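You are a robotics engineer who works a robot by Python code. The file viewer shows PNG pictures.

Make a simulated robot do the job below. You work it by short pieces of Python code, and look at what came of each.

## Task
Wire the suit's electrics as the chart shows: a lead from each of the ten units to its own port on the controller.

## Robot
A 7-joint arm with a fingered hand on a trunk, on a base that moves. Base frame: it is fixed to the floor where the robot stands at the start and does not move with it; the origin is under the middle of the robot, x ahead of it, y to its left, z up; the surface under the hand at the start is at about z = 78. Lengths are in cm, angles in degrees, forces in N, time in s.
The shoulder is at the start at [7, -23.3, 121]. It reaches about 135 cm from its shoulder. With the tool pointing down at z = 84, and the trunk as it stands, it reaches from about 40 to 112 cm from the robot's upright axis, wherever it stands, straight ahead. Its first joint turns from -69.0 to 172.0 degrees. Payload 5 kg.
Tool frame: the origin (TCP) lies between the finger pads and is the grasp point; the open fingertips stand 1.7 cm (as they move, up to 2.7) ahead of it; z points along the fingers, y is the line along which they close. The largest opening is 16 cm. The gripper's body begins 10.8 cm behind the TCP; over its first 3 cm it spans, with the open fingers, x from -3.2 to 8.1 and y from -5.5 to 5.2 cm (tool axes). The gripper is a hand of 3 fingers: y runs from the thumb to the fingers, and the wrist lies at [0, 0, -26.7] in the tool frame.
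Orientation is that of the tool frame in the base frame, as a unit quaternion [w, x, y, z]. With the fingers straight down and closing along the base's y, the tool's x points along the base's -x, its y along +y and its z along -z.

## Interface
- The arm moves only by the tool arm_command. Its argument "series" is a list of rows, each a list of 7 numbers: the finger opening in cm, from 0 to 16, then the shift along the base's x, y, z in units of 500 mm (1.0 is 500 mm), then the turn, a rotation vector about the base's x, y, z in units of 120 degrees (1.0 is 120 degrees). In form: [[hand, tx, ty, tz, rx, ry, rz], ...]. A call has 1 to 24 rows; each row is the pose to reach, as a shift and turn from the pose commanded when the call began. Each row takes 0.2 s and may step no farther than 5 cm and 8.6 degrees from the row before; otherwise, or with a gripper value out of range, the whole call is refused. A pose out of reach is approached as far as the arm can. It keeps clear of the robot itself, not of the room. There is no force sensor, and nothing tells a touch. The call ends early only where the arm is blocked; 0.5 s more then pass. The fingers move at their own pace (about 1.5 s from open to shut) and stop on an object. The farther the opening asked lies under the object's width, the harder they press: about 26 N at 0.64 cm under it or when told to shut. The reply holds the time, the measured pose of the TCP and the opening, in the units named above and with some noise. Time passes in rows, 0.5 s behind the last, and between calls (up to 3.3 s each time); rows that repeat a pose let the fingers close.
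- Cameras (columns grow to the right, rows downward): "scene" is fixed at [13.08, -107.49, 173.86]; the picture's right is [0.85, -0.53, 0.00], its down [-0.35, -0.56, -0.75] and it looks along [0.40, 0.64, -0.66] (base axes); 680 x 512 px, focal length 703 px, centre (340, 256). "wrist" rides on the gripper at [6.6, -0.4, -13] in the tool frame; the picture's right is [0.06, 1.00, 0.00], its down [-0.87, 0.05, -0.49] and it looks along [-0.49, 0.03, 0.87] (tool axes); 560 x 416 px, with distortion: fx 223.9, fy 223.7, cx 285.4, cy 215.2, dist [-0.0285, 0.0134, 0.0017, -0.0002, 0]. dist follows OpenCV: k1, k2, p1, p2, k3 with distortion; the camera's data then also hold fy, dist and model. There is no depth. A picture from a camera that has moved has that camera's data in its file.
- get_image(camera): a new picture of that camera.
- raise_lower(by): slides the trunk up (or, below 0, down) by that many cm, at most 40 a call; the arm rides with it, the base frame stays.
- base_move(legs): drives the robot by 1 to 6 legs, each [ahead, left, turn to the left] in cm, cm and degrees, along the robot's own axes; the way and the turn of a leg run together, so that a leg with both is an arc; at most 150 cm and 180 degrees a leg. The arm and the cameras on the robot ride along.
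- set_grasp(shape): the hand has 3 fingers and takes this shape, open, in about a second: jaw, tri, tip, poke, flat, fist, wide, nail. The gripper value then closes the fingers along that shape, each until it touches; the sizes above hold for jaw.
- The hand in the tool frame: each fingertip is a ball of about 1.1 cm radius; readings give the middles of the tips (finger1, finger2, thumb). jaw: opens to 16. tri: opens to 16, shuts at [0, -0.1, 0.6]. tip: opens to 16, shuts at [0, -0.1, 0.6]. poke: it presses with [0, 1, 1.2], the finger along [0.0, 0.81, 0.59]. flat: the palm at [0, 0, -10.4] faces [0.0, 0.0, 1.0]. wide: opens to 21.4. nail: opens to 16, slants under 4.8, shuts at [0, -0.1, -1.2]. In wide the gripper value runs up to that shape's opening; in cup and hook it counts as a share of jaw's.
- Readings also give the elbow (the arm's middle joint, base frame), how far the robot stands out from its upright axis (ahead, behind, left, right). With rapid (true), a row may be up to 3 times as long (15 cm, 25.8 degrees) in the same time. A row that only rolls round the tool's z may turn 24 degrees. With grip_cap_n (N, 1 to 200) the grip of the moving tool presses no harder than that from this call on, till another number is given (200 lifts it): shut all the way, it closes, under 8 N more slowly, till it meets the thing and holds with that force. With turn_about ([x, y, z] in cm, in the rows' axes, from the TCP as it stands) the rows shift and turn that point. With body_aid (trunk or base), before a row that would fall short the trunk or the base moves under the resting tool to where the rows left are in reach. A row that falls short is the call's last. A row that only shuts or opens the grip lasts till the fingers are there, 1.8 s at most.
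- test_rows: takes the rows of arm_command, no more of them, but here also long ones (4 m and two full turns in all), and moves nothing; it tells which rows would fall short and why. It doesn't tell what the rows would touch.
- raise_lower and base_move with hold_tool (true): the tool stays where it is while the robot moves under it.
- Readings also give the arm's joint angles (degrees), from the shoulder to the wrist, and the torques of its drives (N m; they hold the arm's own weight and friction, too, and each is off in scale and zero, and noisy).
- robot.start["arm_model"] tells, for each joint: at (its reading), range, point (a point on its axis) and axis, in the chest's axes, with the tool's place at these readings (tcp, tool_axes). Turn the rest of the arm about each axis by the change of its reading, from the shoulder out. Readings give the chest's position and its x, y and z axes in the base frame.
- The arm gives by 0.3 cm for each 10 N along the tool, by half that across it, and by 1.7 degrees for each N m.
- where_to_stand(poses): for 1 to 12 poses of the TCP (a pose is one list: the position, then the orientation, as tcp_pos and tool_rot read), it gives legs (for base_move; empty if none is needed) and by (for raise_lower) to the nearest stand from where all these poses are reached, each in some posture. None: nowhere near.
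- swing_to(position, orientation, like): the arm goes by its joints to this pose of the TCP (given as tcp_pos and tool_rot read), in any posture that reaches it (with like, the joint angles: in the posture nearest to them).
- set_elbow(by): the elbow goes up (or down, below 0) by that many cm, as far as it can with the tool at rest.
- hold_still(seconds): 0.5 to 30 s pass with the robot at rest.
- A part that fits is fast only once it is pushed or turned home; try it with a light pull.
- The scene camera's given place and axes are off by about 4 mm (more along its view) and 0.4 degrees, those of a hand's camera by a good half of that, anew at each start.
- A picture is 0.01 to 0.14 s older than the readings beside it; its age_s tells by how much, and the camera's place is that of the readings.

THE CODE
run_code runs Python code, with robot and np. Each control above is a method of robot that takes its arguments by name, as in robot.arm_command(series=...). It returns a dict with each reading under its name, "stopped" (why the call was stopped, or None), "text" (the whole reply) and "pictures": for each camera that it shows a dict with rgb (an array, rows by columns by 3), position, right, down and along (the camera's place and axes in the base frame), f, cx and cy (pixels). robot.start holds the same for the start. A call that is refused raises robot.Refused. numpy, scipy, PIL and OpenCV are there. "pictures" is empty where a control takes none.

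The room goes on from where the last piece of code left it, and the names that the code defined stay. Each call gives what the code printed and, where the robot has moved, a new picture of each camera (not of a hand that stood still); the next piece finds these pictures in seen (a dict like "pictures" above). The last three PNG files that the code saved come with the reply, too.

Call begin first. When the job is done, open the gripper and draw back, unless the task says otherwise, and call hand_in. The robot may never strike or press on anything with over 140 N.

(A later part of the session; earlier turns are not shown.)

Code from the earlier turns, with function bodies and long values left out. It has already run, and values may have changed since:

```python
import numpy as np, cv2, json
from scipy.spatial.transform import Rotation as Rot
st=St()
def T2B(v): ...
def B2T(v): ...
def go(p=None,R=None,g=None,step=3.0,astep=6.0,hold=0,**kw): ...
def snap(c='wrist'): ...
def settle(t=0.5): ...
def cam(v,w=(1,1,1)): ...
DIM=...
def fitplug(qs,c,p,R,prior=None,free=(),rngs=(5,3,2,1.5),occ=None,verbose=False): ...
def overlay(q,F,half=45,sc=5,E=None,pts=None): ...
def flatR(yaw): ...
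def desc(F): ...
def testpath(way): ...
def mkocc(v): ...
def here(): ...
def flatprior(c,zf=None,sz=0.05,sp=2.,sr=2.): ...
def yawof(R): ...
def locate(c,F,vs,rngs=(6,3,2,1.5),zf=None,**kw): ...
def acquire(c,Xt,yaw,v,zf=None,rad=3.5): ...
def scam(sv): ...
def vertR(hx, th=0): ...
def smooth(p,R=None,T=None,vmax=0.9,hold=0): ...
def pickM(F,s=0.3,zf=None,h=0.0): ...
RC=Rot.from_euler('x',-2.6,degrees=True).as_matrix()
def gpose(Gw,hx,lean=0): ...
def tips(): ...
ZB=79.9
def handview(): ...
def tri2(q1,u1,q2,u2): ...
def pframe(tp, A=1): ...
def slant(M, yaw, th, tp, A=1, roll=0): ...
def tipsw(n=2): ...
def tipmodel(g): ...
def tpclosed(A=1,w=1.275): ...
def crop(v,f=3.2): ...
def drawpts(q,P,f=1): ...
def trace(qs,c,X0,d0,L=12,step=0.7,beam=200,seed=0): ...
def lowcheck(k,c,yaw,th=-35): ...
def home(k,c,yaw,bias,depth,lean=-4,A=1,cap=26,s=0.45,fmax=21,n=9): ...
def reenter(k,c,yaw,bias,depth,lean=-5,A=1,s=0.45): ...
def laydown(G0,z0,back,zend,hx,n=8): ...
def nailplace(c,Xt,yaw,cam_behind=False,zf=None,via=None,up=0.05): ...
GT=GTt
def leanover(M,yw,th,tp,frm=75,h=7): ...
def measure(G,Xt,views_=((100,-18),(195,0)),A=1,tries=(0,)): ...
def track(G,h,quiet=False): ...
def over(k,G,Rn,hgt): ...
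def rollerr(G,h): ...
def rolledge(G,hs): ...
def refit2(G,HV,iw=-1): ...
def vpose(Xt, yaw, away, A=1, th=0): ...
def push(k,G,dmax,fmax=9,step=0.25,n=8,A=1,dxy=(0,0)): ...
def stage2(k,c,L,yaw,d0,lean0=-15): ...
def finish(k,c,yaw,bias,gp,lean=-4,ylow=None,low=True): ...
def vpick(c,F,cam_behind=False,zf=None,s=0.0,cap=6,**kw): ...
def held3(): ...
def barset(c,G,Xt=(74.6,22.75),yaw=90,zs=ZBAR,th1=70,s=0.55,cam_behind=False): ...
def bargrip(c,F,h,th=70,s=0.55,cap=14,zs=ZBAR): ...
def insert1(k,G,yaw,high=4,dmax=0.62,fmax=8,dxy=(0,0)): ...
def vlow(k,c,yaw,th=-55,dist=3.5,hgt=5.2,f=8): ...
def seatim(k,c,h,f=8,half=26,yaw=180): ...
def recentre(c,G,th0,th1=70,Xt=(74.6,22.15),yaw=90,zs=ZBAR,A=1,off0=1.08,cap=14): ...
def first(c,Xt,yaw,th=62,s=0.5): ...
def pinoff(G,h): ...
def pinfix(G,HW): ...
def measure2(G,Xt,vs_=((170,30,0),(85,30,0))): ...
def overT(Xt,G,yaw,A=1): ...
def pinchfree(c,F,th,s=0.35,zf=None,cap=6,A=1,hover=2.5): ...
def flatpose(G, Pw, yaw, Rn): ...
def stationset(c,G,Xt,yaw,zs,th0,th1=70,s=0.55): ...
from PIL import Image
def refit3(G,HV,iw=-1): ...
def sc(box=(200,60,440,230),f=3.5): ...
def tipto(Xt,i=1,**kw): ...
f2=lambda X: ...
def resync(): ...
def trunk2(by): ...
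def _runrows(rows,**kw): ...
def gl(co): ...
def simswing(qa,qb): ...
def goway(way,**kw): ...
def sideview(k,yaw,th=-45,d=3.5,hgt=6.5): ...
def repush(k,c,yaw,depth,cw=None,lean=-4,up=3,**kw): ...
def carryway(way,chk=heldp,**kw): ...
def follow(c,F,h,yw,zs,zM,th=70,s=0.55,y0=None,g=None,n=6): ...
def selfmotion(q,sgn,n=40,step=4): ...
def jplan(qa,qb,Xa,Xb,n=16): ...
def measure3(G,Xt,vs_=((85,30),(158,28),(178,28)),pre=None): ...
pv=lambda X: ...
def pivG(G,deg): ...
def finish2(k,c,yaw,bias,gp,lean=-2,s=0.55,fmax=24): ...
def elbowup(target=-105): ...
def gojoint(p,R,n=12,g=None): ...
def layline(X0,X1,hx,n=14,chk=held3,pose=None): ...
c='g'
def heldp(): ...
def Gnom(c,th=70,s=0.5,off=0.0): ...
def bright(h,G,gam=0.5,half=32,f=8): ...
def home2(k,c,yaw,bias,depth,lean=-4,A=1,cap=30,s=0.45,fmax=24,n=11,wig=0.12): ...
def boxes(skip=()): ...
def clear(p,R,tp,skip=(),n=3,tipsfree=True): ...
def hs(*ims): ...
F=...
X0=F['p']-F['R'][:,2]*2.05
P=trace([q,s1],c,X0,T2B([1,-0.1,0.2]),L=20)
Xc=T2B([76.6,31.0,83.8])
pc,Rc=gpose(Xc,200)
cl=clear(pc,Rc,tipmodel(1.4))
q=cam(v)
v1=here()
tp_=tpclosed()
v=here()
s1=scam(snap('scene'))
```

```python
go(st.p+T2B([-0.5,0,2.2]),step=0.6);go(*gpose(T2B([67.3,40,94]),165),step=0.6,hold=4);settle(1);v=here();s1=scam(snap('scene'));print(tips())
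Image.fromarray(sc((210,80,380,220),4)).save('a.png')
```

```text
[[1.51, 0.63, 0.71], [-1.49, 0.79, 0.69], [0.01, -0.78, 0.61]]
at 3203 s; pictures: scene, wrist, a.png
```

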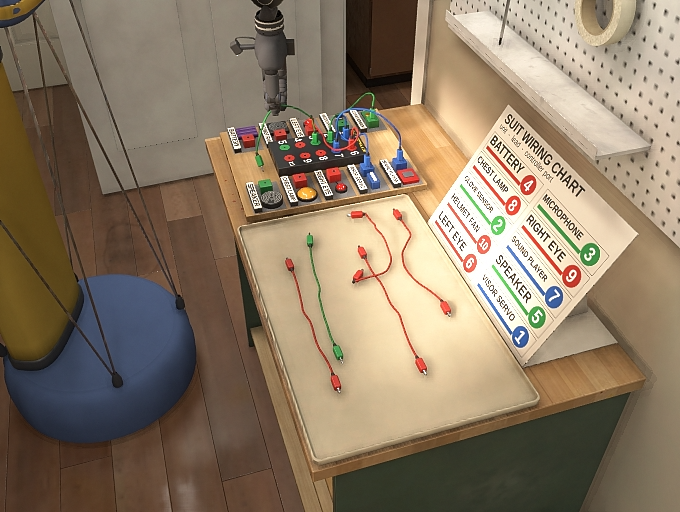

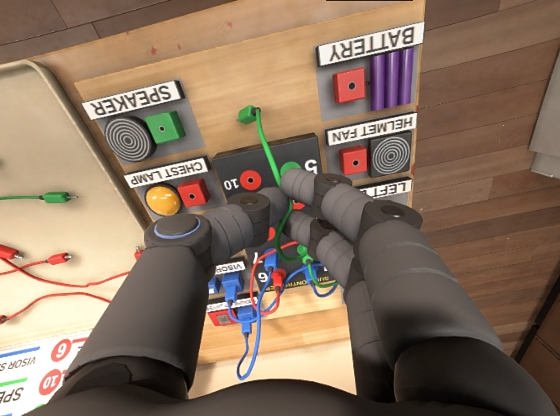

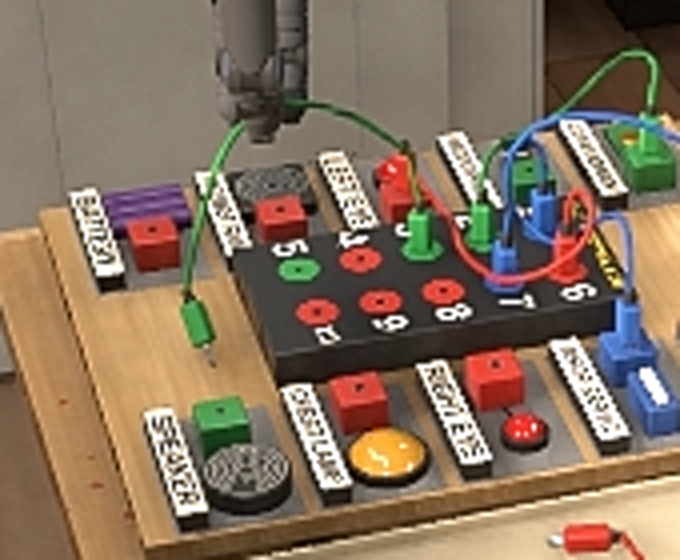

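```python
print(B2T(tri2(s1,(259.5,161),cam(v),(247,115))[0]).round(1),B2T(tri2(s1,(263,171),cam(v),(238,121))[0]).round(1))
go(*gpose(T2B([67.8,39.5,95.6]),165),step=0.5,hold=4);settle(1.5);v=here();s1=scam(snap('scene'));print(tips())
Image.fromarray(sc((210,80,380,220),4)).save('a.png')
```

```text
[62.3 37.7 81.9] [62.8 36.3 80. ]
[[1.51, 0.63, 0.71], [-1.49, 0.79, 0.69], [0.01, -0.78, 0.61]]
at 3207 s; pictures: scene, wrist, a.png
```

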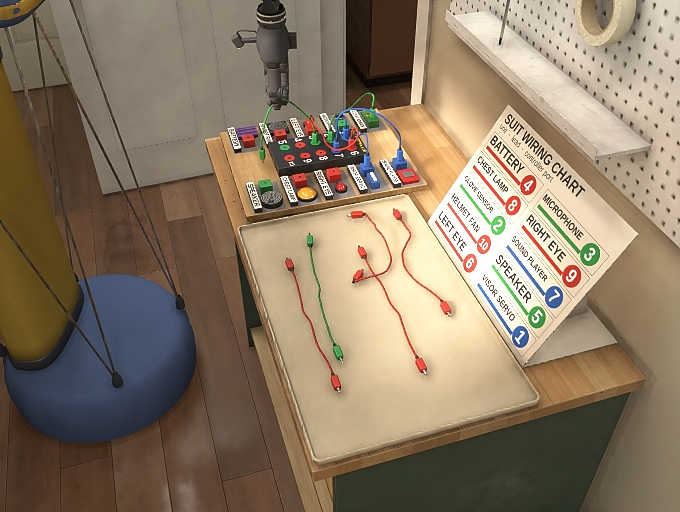

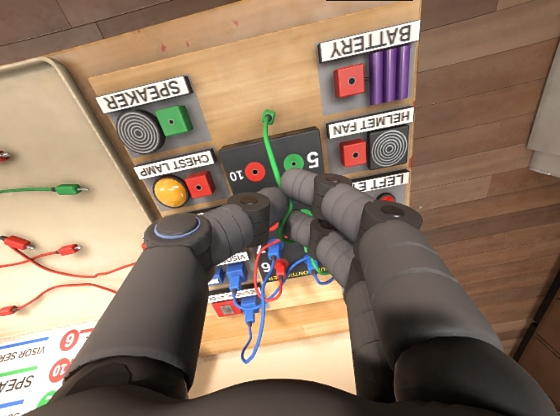

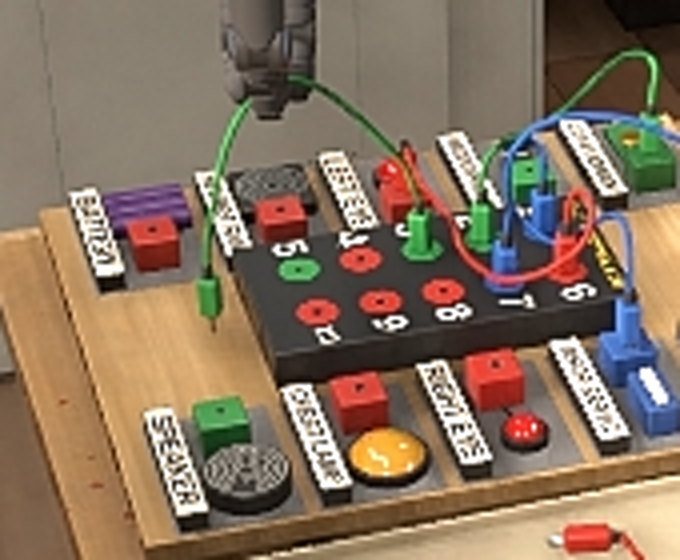

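```python
def lp(X,hx,t_):
    R=vertR(hx)@Rot.from_euler('y',t_,degrees=True).as_matrix()@RC;return T2B(X)-R@GT,R
print(B2T(lp([0,0,0],170,40)[1][:,0]).round(2))
goway([lp([66.8,39.5,94.3],168,20),lp([65.3,39.5,92.3],170,42)],step=0.5,astep=4);settle(1.5);v=here();s1=scam(snap('scene'));print(tips())
Image.fromarray(sc((210,80,380,220),4)).save('a.png')
```

```text
[-0.75  0.13  0.64]
[[1.51, 0.63, 0.71], [-1.49, 0.79, 0.69], [0.01, -0.78, 0.61]]
at 3214 s; pictures: scene, wrist, a.png
```

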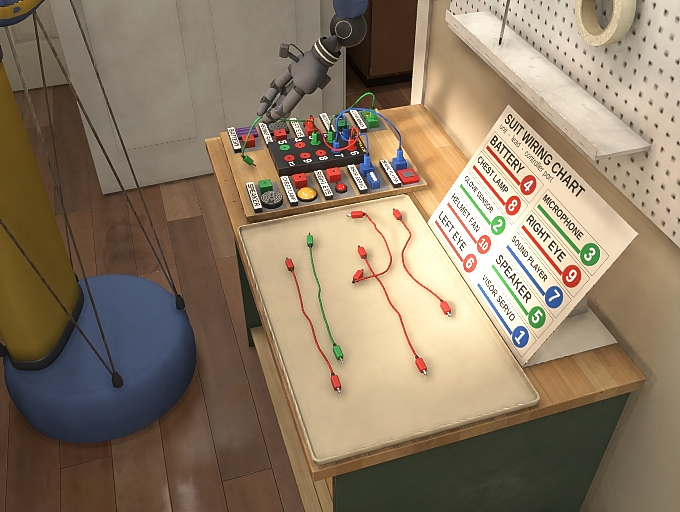

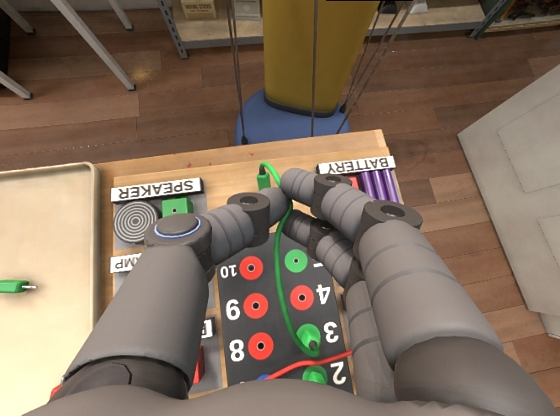

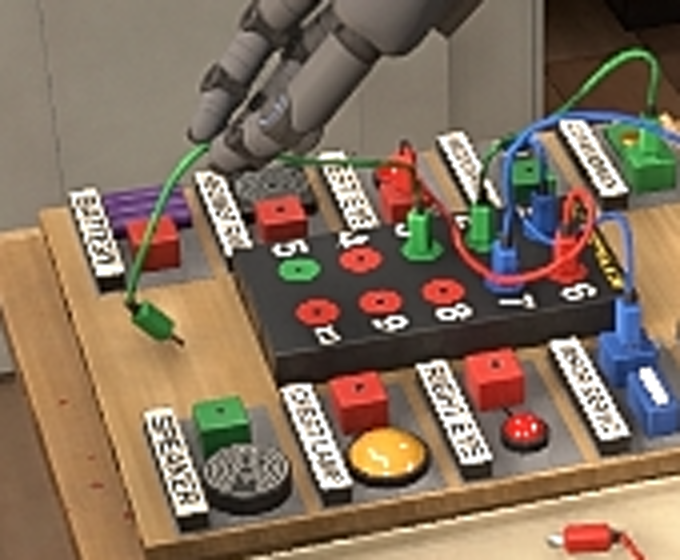

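```python
import inspect
print(B2T(st.p),st.g,tips())
smooth(*lp([65.3,39.5,94.0],170,42),hold=2)
```

```text
[65.689 39.496 92.726] 0 [[1.51, 0.63, 0.71], [-1.49, 0.79, 0.69], [0.01, -0.78, 0.61]]
at 3215 s; pictures: scene, wrist
```

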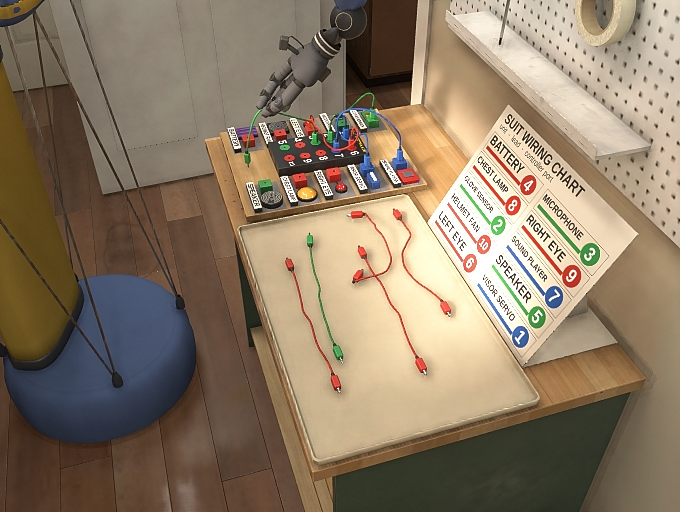

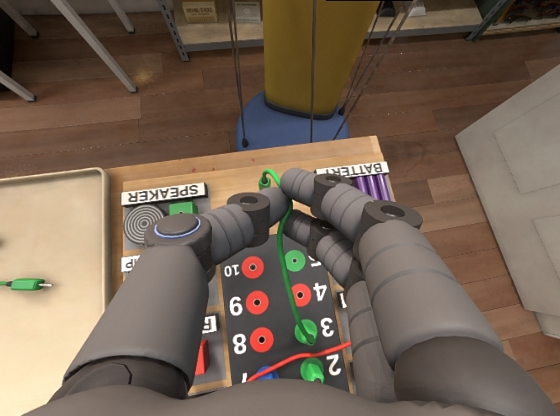

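```python
h=handview();sv=scam(snap('scene'))
a=cv2.resize(sv['rgb'][100:190,215:305],None,fx=7,fy=7,interpolation=cv2.INTER_CUBIC)
b=cv2.resize(h['v']['rgb'][150:240,230:320],None,fx=7,fy=7,interpolation=cv2.INTER_CUBIC)
Image.fromarray(hs(a,b)).save('a.png')
X,e=tri2(sv,(248,158),h['q'],(264,181));print(B2T(X),e)
```

```text
[59.589 38.813 82.771] 0.7023204589275354
at 3216 s; pictures: scene, wrist, a.png
```

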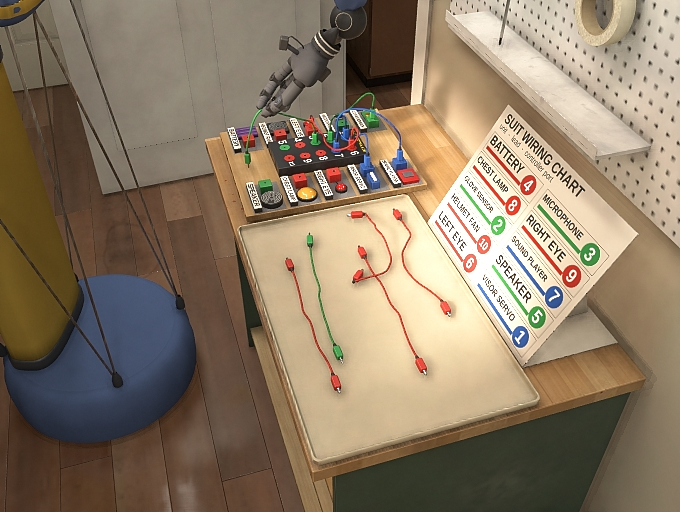

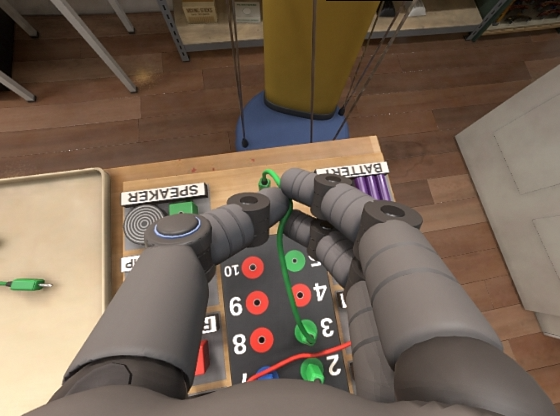

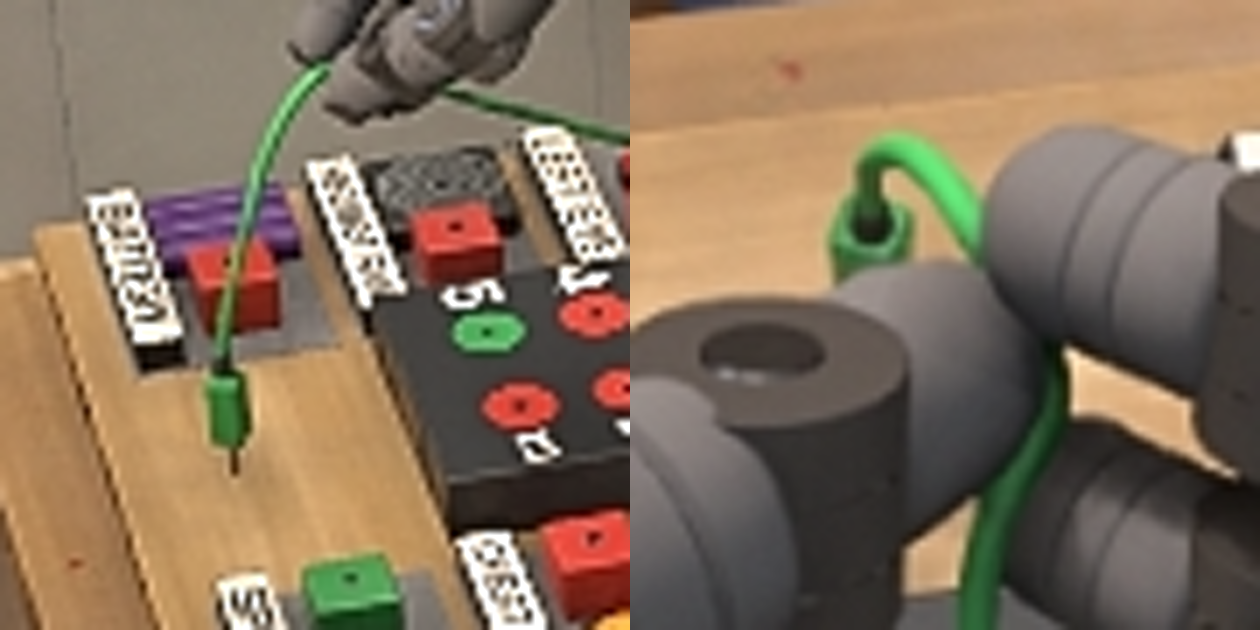

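```python
for t_ in (50,56,62):
    p,R=lp([64.5,39.5,93],170,t_);print(t_,testpath([(p,R)]))
for x in (59,60,61,62):
    for yw in (130,150,170):
        p,R=slant(T2B([x,39,ZB+0.5]),yw,48,tipmodel(1.8));print(x,yw,clear(p,R,tipmodel(1.8),n=2))
print(st.last['joint angles'])
```

```text
50 True
56 True
62 True
59 130 [(-0.05, 'thj', 'board'), (0.1, 'thmid', 'board')]
59 150 [(-0.05, 'thj', 'board'), (0.1, 'thmid', 'board')]
59 170 [(-0.05, 'thj', 'board'), (0.1, 'thmid', 'board')]
60 130 [(-0.05, 'thj', 'board'), (0.1, 'thmid', 'board')]
60 150 [(-0.05, 'thj', 'board'), (0.1, 'thmid', 'board')]
60 170 [(-0.05, 'thj', 'board'), (0.1, 'thmid', 'board')]
61 130 [(-0.47, 'f2mid', 'ctrl'), (-0.12, 'f2j', 'ctrl')]
61 150 [(-0.05, 'thj', 'board'), (-0.01, 'f2mid', 'ctrl')]
61 170 [(-0.41, 'thprox', 'ctrl'), (-0.11, 'thmid', 'ctrl')]
62 130 [(-1.12, 'f2j', 'ctrl'), (-1.03, 'f2mid', 'ctrl')]
62 150 [(-0.7, 'f2mid', 'ctrl'), (-0.38, 'f2j', 'ctrl')]
62 170 [(-0.81, 'thmid', 'ctrl'), (-0.73, 'thprox', 'ctrl')]
[86.0, 7.6, -123.1, 82.5, -73.1, 38.8, 61.6]
at 3216 s; pictures: scene, wrist
```

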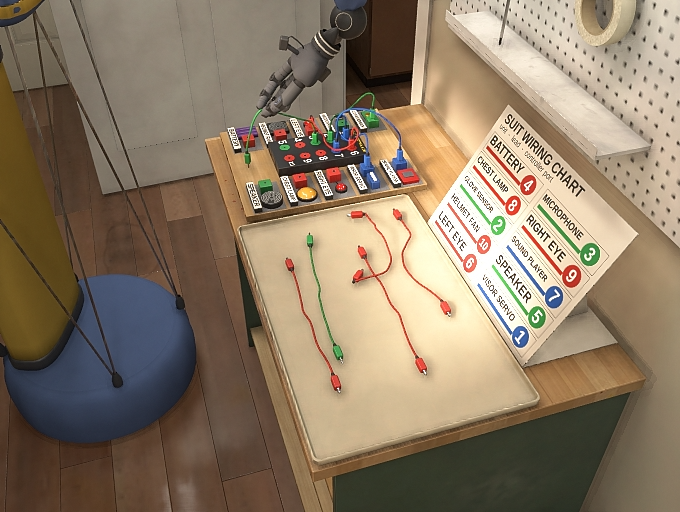

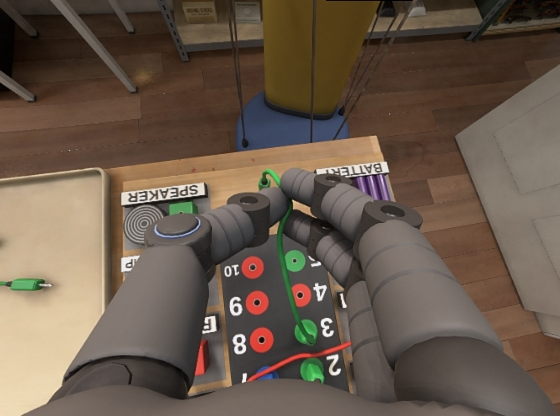

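```python
smooth(*lp([64.6,39.8,93.0],170,60),T=14,hold=3)
def lookplug():
    h=handview();sv=scam(snap('scene'))
    a=cv2.resize(sv['rgb'][100:190,215:305],None,fx=7,fy=7,interpolation=cv2.INTER_CUBIC)
    b=cv2.resize(h['v']['rgb'][150:270,210:330],None,fx=5.25,fy=5.25,interpolation=cv2.INTER_CUBIC)
    Image.fromarray(hs(a,b)).save('a.png');return h,sv
h,sv=lookplug()
```

```text
at 3221 s; pictures: scene, wrist, a.png
```

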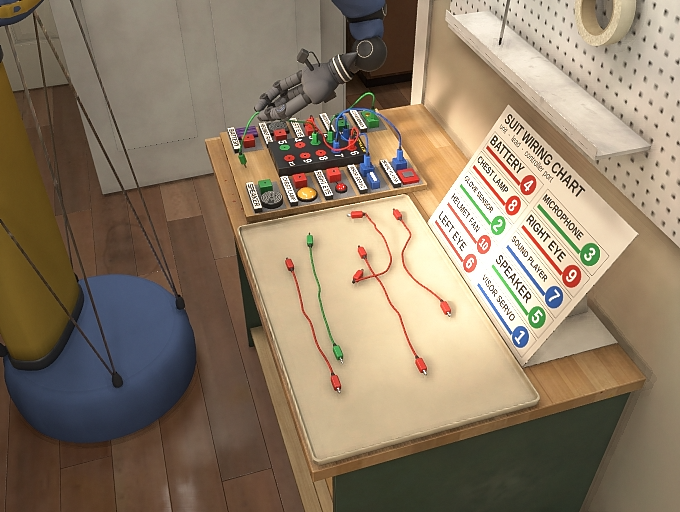

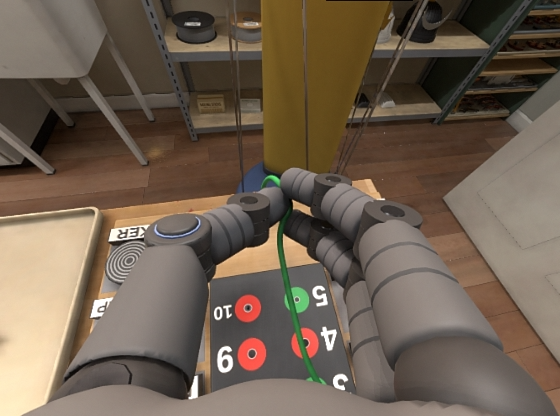

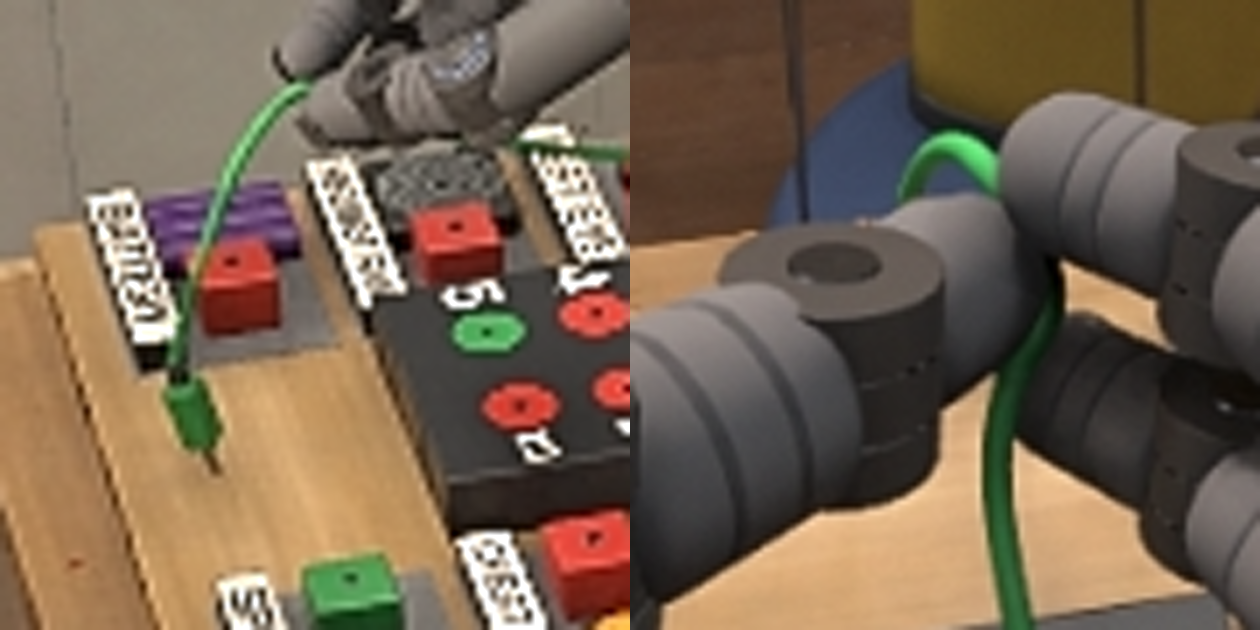

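```python
smooth(*lp([64.7,39.8,94.0],170,62),T=8,hold=5)
h,sv=lookplug()
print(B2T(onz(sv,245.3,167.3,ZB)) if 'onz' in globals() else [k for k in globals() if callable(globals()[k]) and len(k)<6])
```

```text
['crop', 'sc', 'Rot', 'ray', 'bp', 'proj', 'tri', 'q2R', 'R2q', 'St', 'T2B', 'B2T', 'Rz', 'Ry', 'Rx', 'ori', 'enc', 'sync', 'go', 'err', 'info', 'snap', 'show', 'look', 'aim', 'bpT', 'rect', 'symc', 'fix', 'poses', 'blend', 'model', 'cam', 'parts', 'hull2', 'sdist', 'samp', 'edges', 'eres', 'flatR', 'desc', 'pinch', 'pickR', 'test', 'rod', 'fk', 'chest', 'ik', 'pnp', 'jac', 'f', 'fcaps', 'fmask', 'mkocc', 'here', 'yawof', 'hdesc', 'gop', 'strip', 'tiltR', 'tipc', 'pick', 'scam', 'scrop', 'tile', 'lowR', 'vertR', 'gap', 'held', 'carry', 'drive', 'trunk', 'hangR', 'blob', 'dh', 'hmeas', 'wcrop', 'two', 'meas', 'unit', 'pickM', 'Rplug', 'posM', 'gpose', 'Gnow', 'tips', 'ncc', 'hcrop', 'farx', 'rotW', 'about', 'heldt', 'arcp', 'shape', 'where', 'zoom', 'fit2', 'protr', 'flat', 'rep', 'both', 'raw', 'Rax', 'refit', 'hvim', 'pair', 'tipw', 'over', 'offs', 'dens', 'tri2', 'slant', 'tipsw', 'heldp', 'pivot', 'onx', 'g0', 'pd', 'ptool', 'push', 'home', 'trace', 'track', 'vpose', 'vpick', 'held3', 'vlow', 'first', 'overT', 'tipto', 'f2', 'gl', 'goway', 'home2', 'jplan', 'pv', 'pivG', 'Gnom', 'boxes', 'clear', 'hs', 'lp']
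at 3225 s; pictures: scene, wrist, a.png
```

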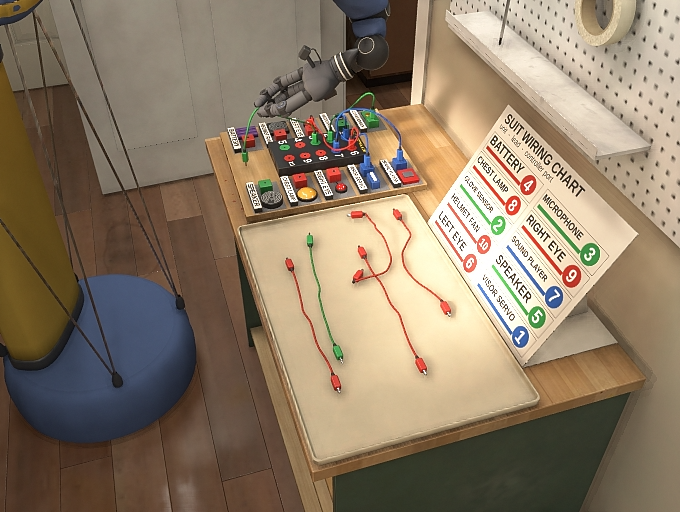

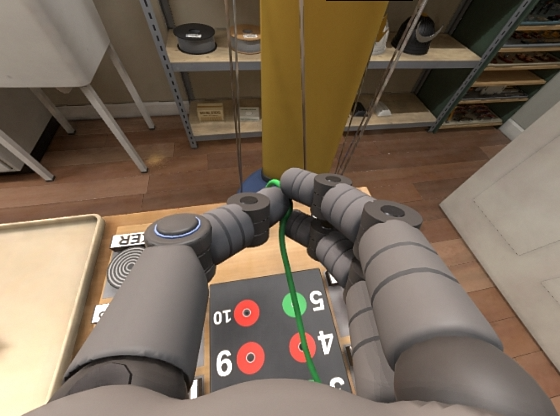

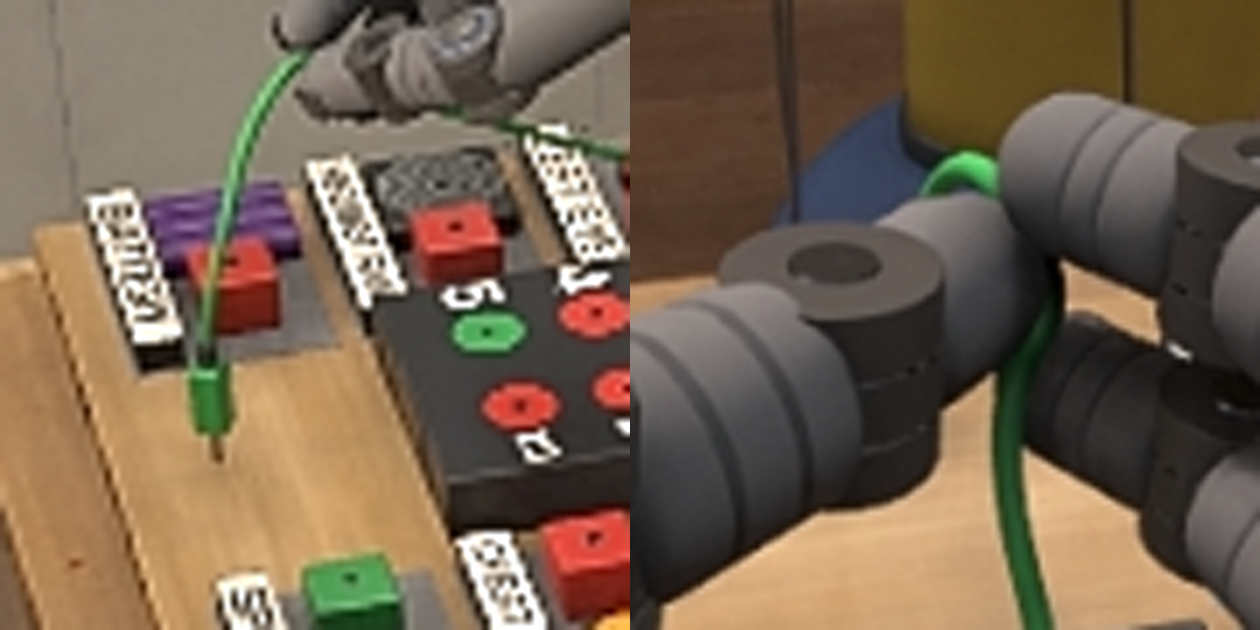

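```python
smooth(*lp([64.7,39.8,93.6],170,60),T=5,hold=1)
smooth(*lp([66.6,39.5,93.0],170,54),T=8,hold=1)
smooth(*lp([67.8,39.2,91.8],170,48),T=8,hold=1)
h,sv=lookplug()
```

```text
at 3231 s; pictures: scene, wrist, a.png
```

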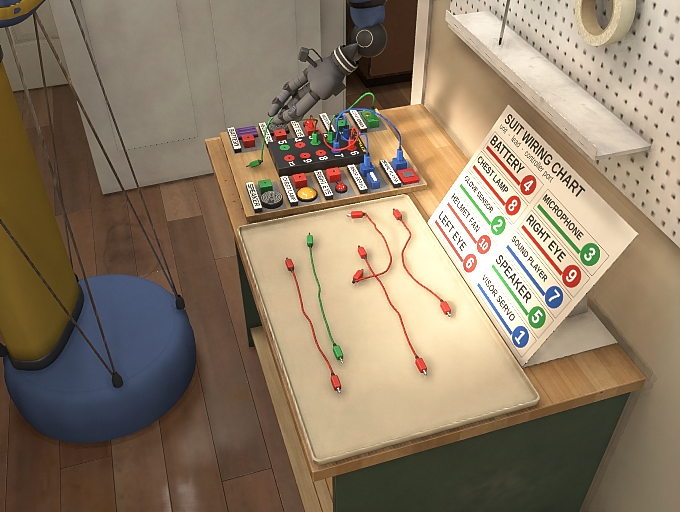

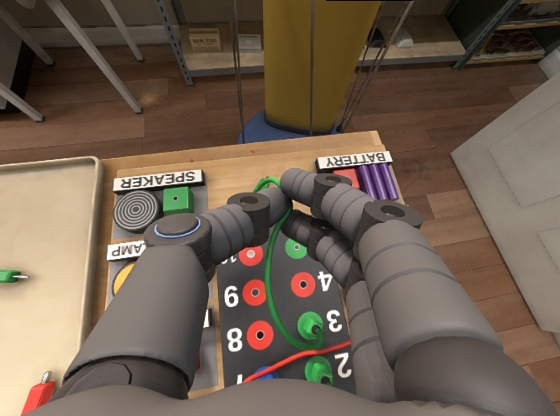

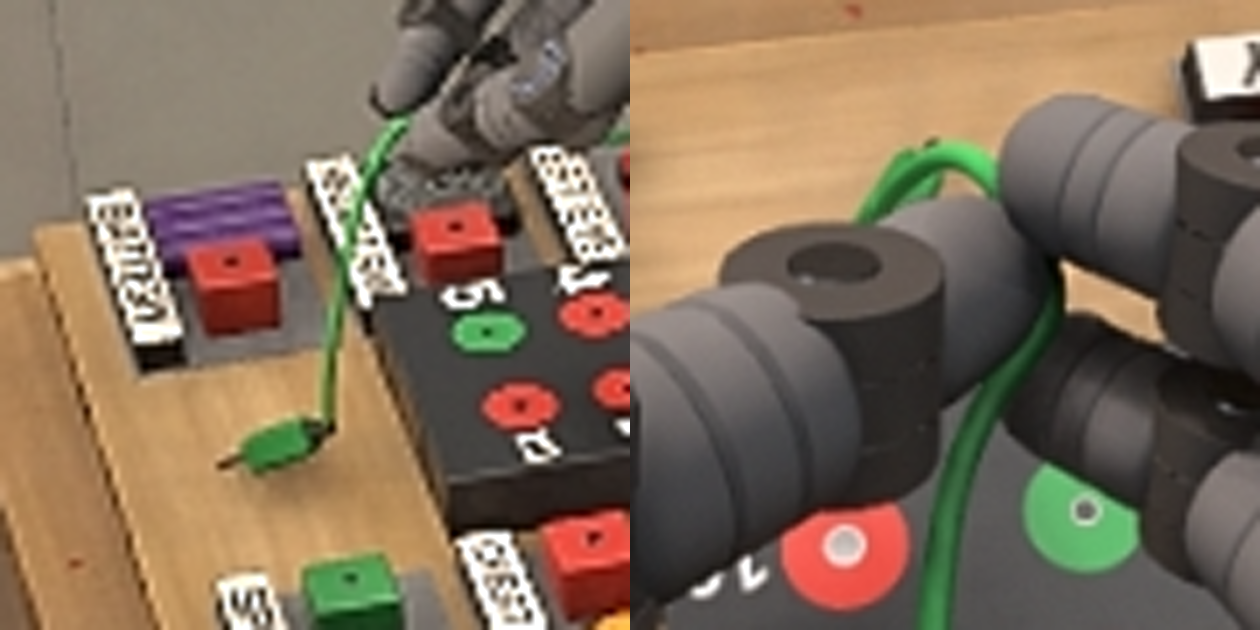

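```python
p,R=lp([68.6,38.8,88.6],170,30);print(clear(p,R,tips()))
smooth(*lp([68.6,38.8,88.6],170,30),T=12,hold=1)
h,sv=lookplug()
```

```text
[(4.19, 'f2tip', 'ctrl'), (4.86, 'f2j', 'rel_3'), (4.94, 'thtip', 'ctrl')]
at 3235 s; pictures: scene, wrist, a.png
```

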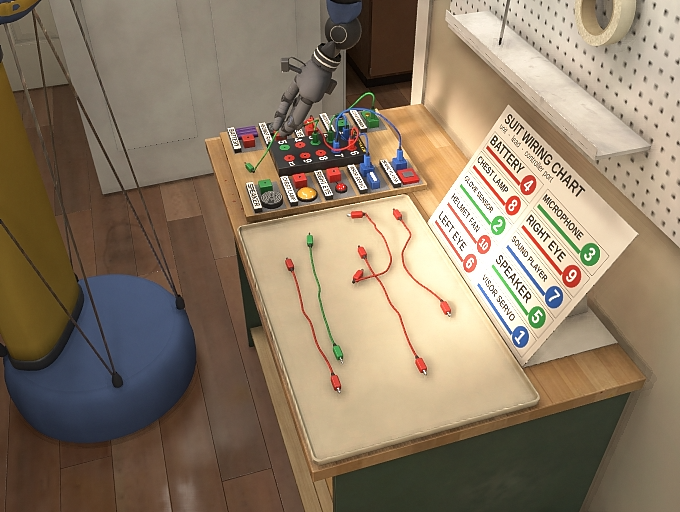

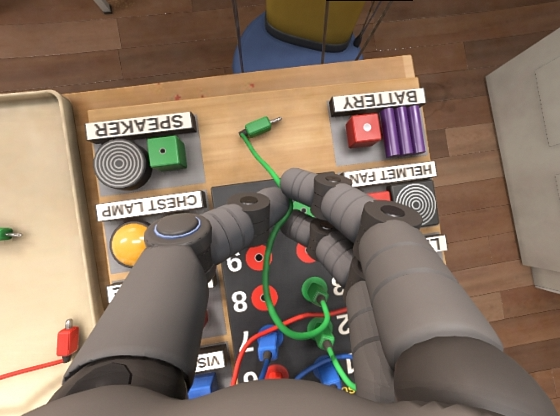

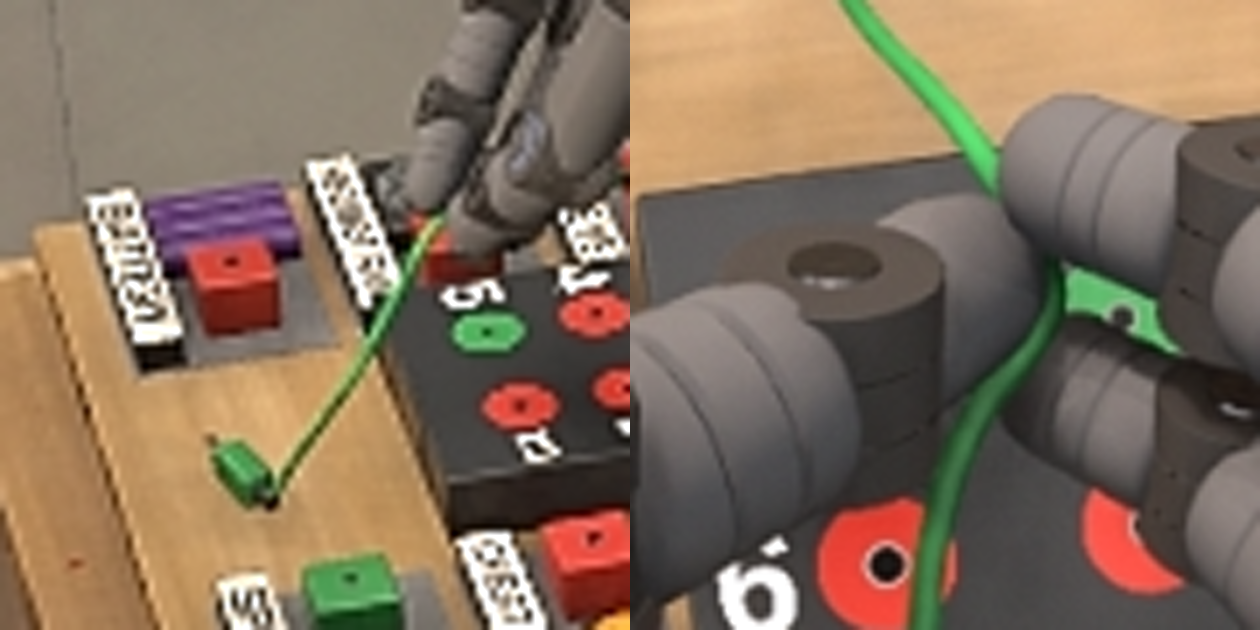

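```python
smooth(*lp([69.7,38.3,88.3],170,30),T=8,hold=1)
v0=here()
go(g=2.5,hold=3);smooth(st.p+[0,0,4],T=8,hold=2)
h,sv=lookplug()
Image.fromarray(hs(v0['rgb'],h['v']['rgb'])).save('b.png')
```

```text
at 3241 s; pictures: scene, wrist, a.png, b.png
```

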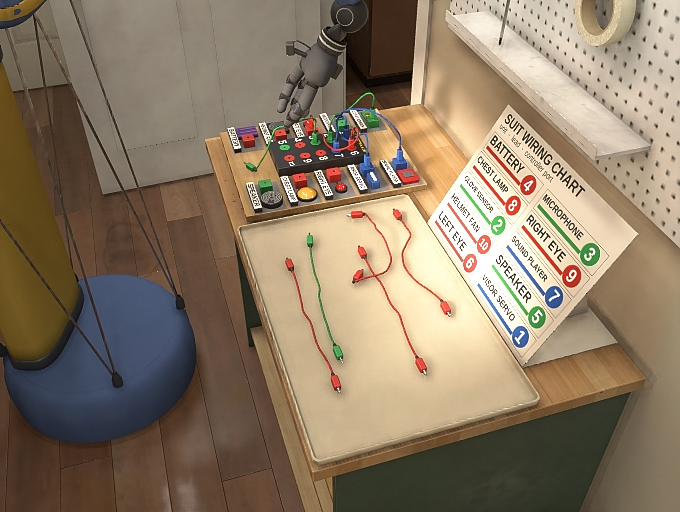

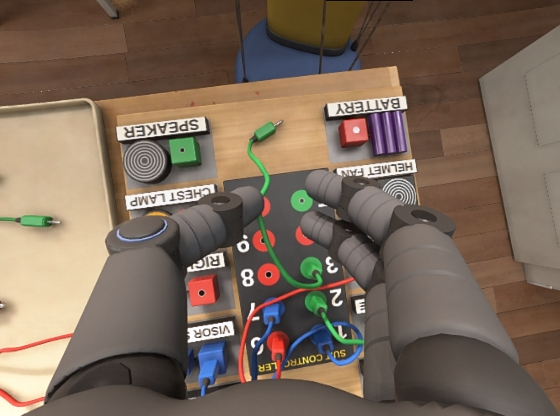

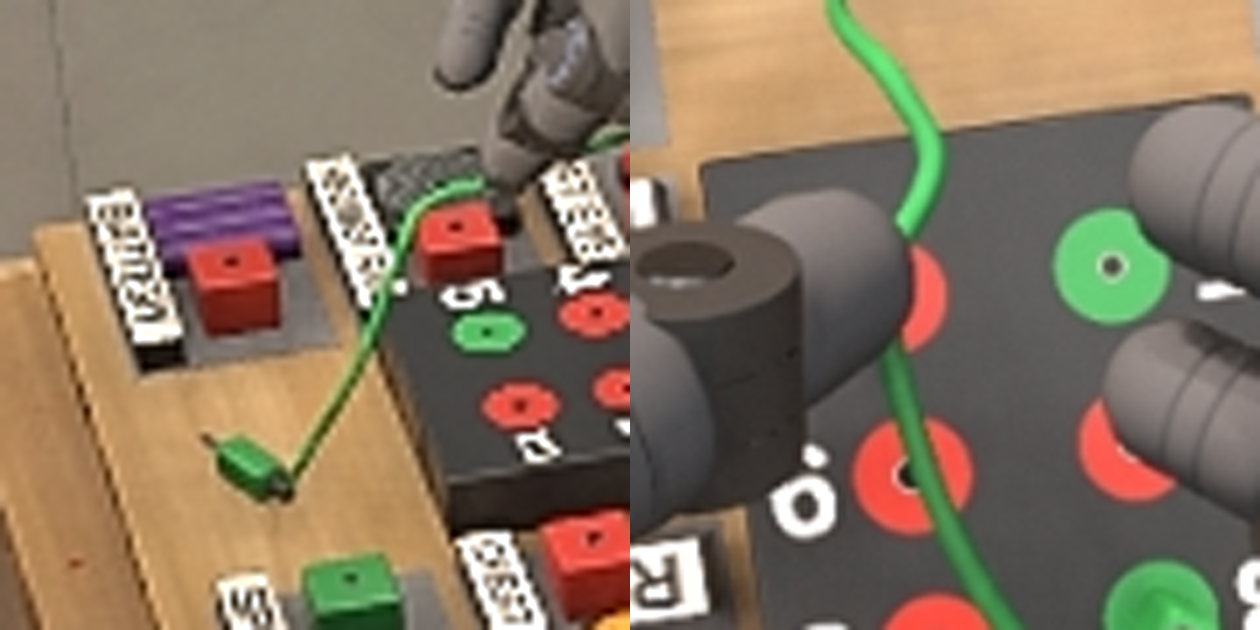

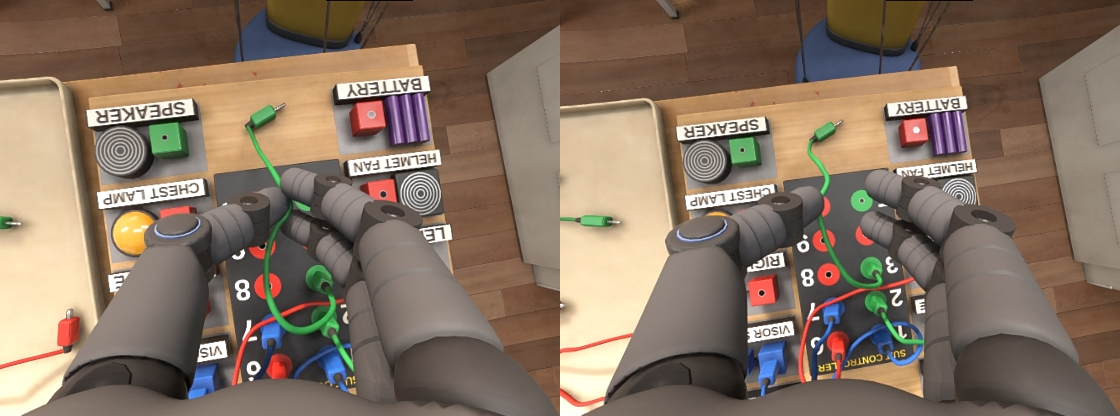

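```python
smooth(st.p+T2B([0,-2,3]),T=8,hold=2)
smooth(*gpose(T2B([63,34,92]),130),hold=2)
h,sv=lookplug();c='g'
F=acquire(c,np.array([59.8,38.3]),120,h['v'],zf=ZB);print(desc(F))
X0=F['p']-F['R'][:,2]*0
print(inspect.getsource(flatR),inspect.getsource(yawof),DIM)
```

```text
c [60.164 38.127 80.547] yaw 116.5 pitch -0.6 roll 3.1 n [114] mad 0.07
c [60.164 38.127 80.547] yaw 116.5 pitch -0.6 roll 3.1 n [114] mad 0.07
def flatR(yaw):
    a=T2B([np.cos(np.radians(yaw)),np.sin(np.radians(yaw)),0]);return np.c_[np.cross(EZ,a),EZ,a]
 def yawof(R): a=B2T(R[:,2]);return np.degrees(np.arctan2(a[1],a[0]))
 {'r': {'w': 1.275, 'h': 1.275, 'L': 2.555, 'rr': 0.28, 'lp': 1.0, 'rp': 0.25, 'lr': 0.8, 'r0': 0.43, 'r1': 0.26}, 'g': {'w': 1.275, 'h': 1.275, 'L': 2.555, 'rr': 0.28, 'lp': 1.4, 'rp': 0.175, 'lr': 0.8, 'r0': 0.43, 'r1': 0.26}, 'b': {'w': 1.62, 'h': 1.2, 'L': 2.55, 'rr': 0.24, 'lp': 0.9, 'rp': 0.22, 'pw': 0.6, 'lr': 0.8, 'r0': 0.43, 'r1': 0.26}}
at 3248 s; pictures: scene, wrist, a.png
```

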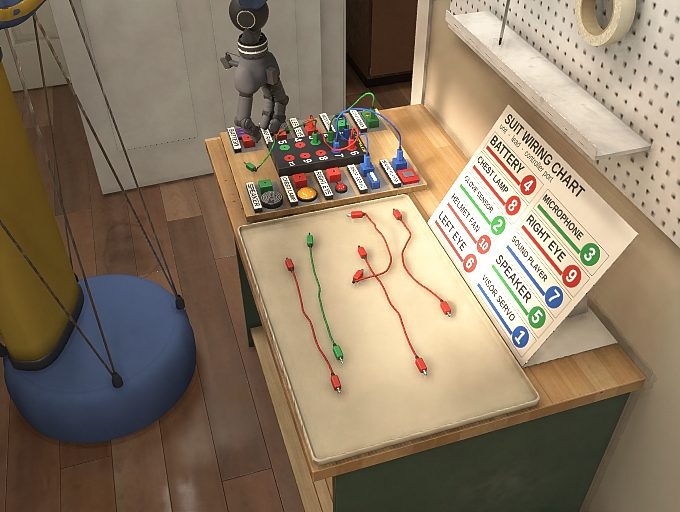

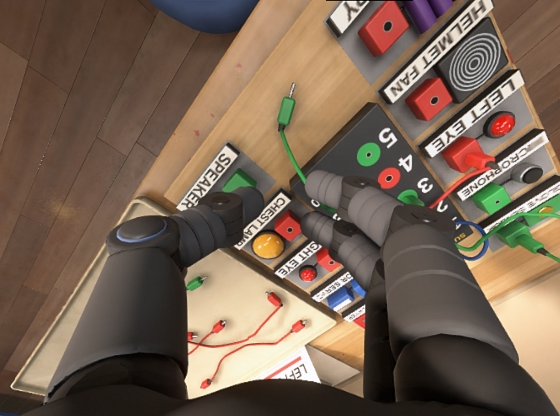

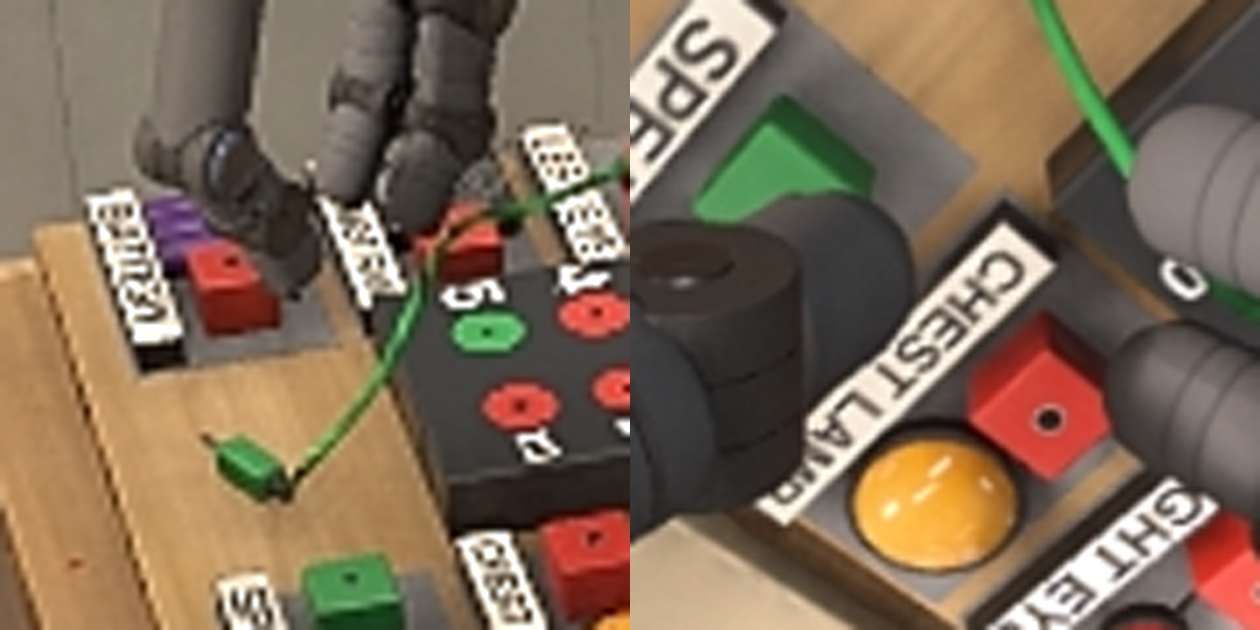

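```python
X0=F['p']-F['R'][:,2]*2.05
P=trace([h['q'],sv],'g',X0,T2B([0.8,-0.3,0.5]),L=9)
print(B2T(P).round(1))
Image.fromarray(hs(drawpts(h['q'],P,2)[100:500,400:800],drawpts(sv,P,5)[550:950,1150:1650])).save('a.png')
def capsules(tp):
    caps=[]
    for i,t in enumerate(np.array(tp)):
        sg=-1 if i==2 else 1;j1=t+[0,sg*1.7,-1.9];j2=j1+[0,sg*2.2,-3.8];j3=np.array([t[0],sg*4.0,-10]);nm=('f1','f2','th')[i]
        caps+=[(nm+'tip',t,j1,1.1),(nm+'j',j1,j1,1.35),(nm+'mid',j1,j2,1.2),(nm+'prox',j2,j3,1.5)]
    caps+=[('palm',np.array([0,-2,-14.]),np.array([0,2,-14.]),3.6)]
    return caps
def cordclear(p,R,tp,P,n=3):
    out=[]
    for nm,a,b,r in capsules(tp):
        Q=p+(a+(b-a)*np.linspace(0,1,7)[:,None])@R.T
        d=np.linalg.norm(Q[:,None]-P[None],axis=2);i,j=np.unravel_index(d.argmin(),d.shape)
        out.append((round(float(d.min()-r-0.17),2),nm,int(j),round(float(Q[i,2]-P[j,2]),1)))
    return sorted(out)[:n]
for th in (20,35,48,58):
    p,R=slant(pickM(F,0.5,ZB),yawof(F['R']),th,tipmodel(1.8));print(th,clear(p,R,tipmodel(1.8),n=2),cordclear(p,R,tipmodel(1.8),P))
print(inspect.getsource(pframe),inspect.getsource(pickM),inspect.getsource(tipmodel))
```

```text
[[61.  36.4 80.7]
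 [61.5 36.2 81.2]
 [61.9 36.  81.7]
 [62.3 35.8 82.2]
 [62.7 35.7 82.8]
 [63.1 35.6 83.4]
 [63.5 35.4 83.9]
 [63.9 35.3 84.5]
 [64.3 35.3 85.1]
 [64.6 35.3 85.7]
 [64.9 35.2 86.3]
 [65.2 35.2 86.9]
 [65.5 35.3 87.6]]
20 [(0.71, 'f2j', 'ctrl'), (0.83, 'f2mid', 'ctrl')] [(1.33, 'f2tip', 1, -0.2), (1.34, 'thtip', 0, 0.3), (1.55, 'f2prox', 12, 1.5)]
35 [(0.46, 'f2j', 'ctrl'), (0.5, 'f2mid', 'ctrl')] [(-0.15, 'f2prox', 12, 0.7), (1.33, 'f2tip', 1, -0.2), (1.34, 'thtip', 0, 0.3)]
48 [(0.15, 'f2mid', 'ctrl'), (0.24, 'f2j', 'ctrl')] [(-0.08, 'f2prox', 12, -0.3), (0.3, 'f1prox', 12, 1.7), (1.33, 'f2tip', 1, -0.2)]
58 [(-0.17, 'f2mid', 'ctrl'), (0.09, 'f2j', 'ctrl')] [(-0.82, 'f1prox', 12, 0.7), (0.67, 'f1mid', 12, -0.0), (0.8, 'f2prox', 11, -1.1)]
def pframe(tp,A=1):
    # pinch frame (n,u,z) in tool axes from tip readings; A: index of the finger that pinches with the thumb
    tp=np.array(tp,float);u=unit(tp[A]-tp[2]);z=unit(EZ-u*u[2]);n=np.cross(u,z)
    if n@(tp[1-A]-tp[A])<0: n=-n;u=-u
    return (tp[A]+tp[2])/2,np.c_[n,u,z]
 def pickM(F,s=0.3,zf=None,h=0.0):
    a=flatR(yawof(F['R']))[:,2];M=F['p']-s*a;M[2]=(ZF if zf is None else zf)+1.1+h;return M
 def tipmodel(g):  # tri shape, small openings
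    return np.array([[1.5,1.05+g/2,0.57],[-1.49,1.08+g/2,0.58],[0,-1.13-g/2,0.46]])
at 3248 s; pictures: a.png
```

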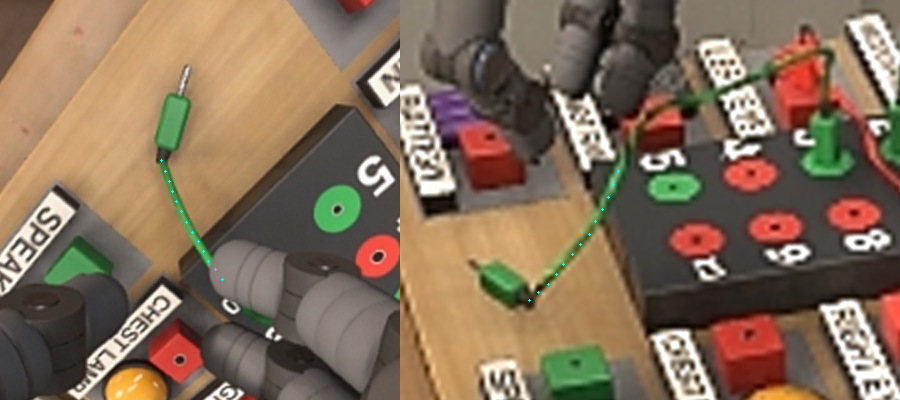

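```python
yw=yawof(F['R']);M=pickM(F,0.5,ZB);tp=tipmodel(1.9)
way=[slant(M+[0,0,10],yw,25,tp),slant(M+[0,0,9],yw,54,tp),slant(M+[0,0,5],yw,54,tp)]
goway(way,g=1.9,step=1.5);v1=here();F=locate(c,F,[v1],rngs=(5,3,2,1.5),zf=ZB)
yw=yawof(F['R']);M=pickM(F,0.5,ZB)
go(*slant(M+[0,0,2.4],yw,54,tp),step=0.8,hold=1);v2=here();F=locate(c,F,[v2],rngs=(5,3,2,1.5),zf=ZB)
Image.fromarray(hs(crop(v1),crop(v2),sc((215,100,325,190),5))).save('a.png')
```

```text
c [60.201 38.037 80.545] yaw 116.3 pitch 0.0 roll 0.6 n [78] mad 0.07
c [60.249 38.107 80.536] yaw 115.7 pitch -2.1 roll -0.0 n [114] mad 0.08
at 3254 s; pictures: scene, wrist, a.png
```

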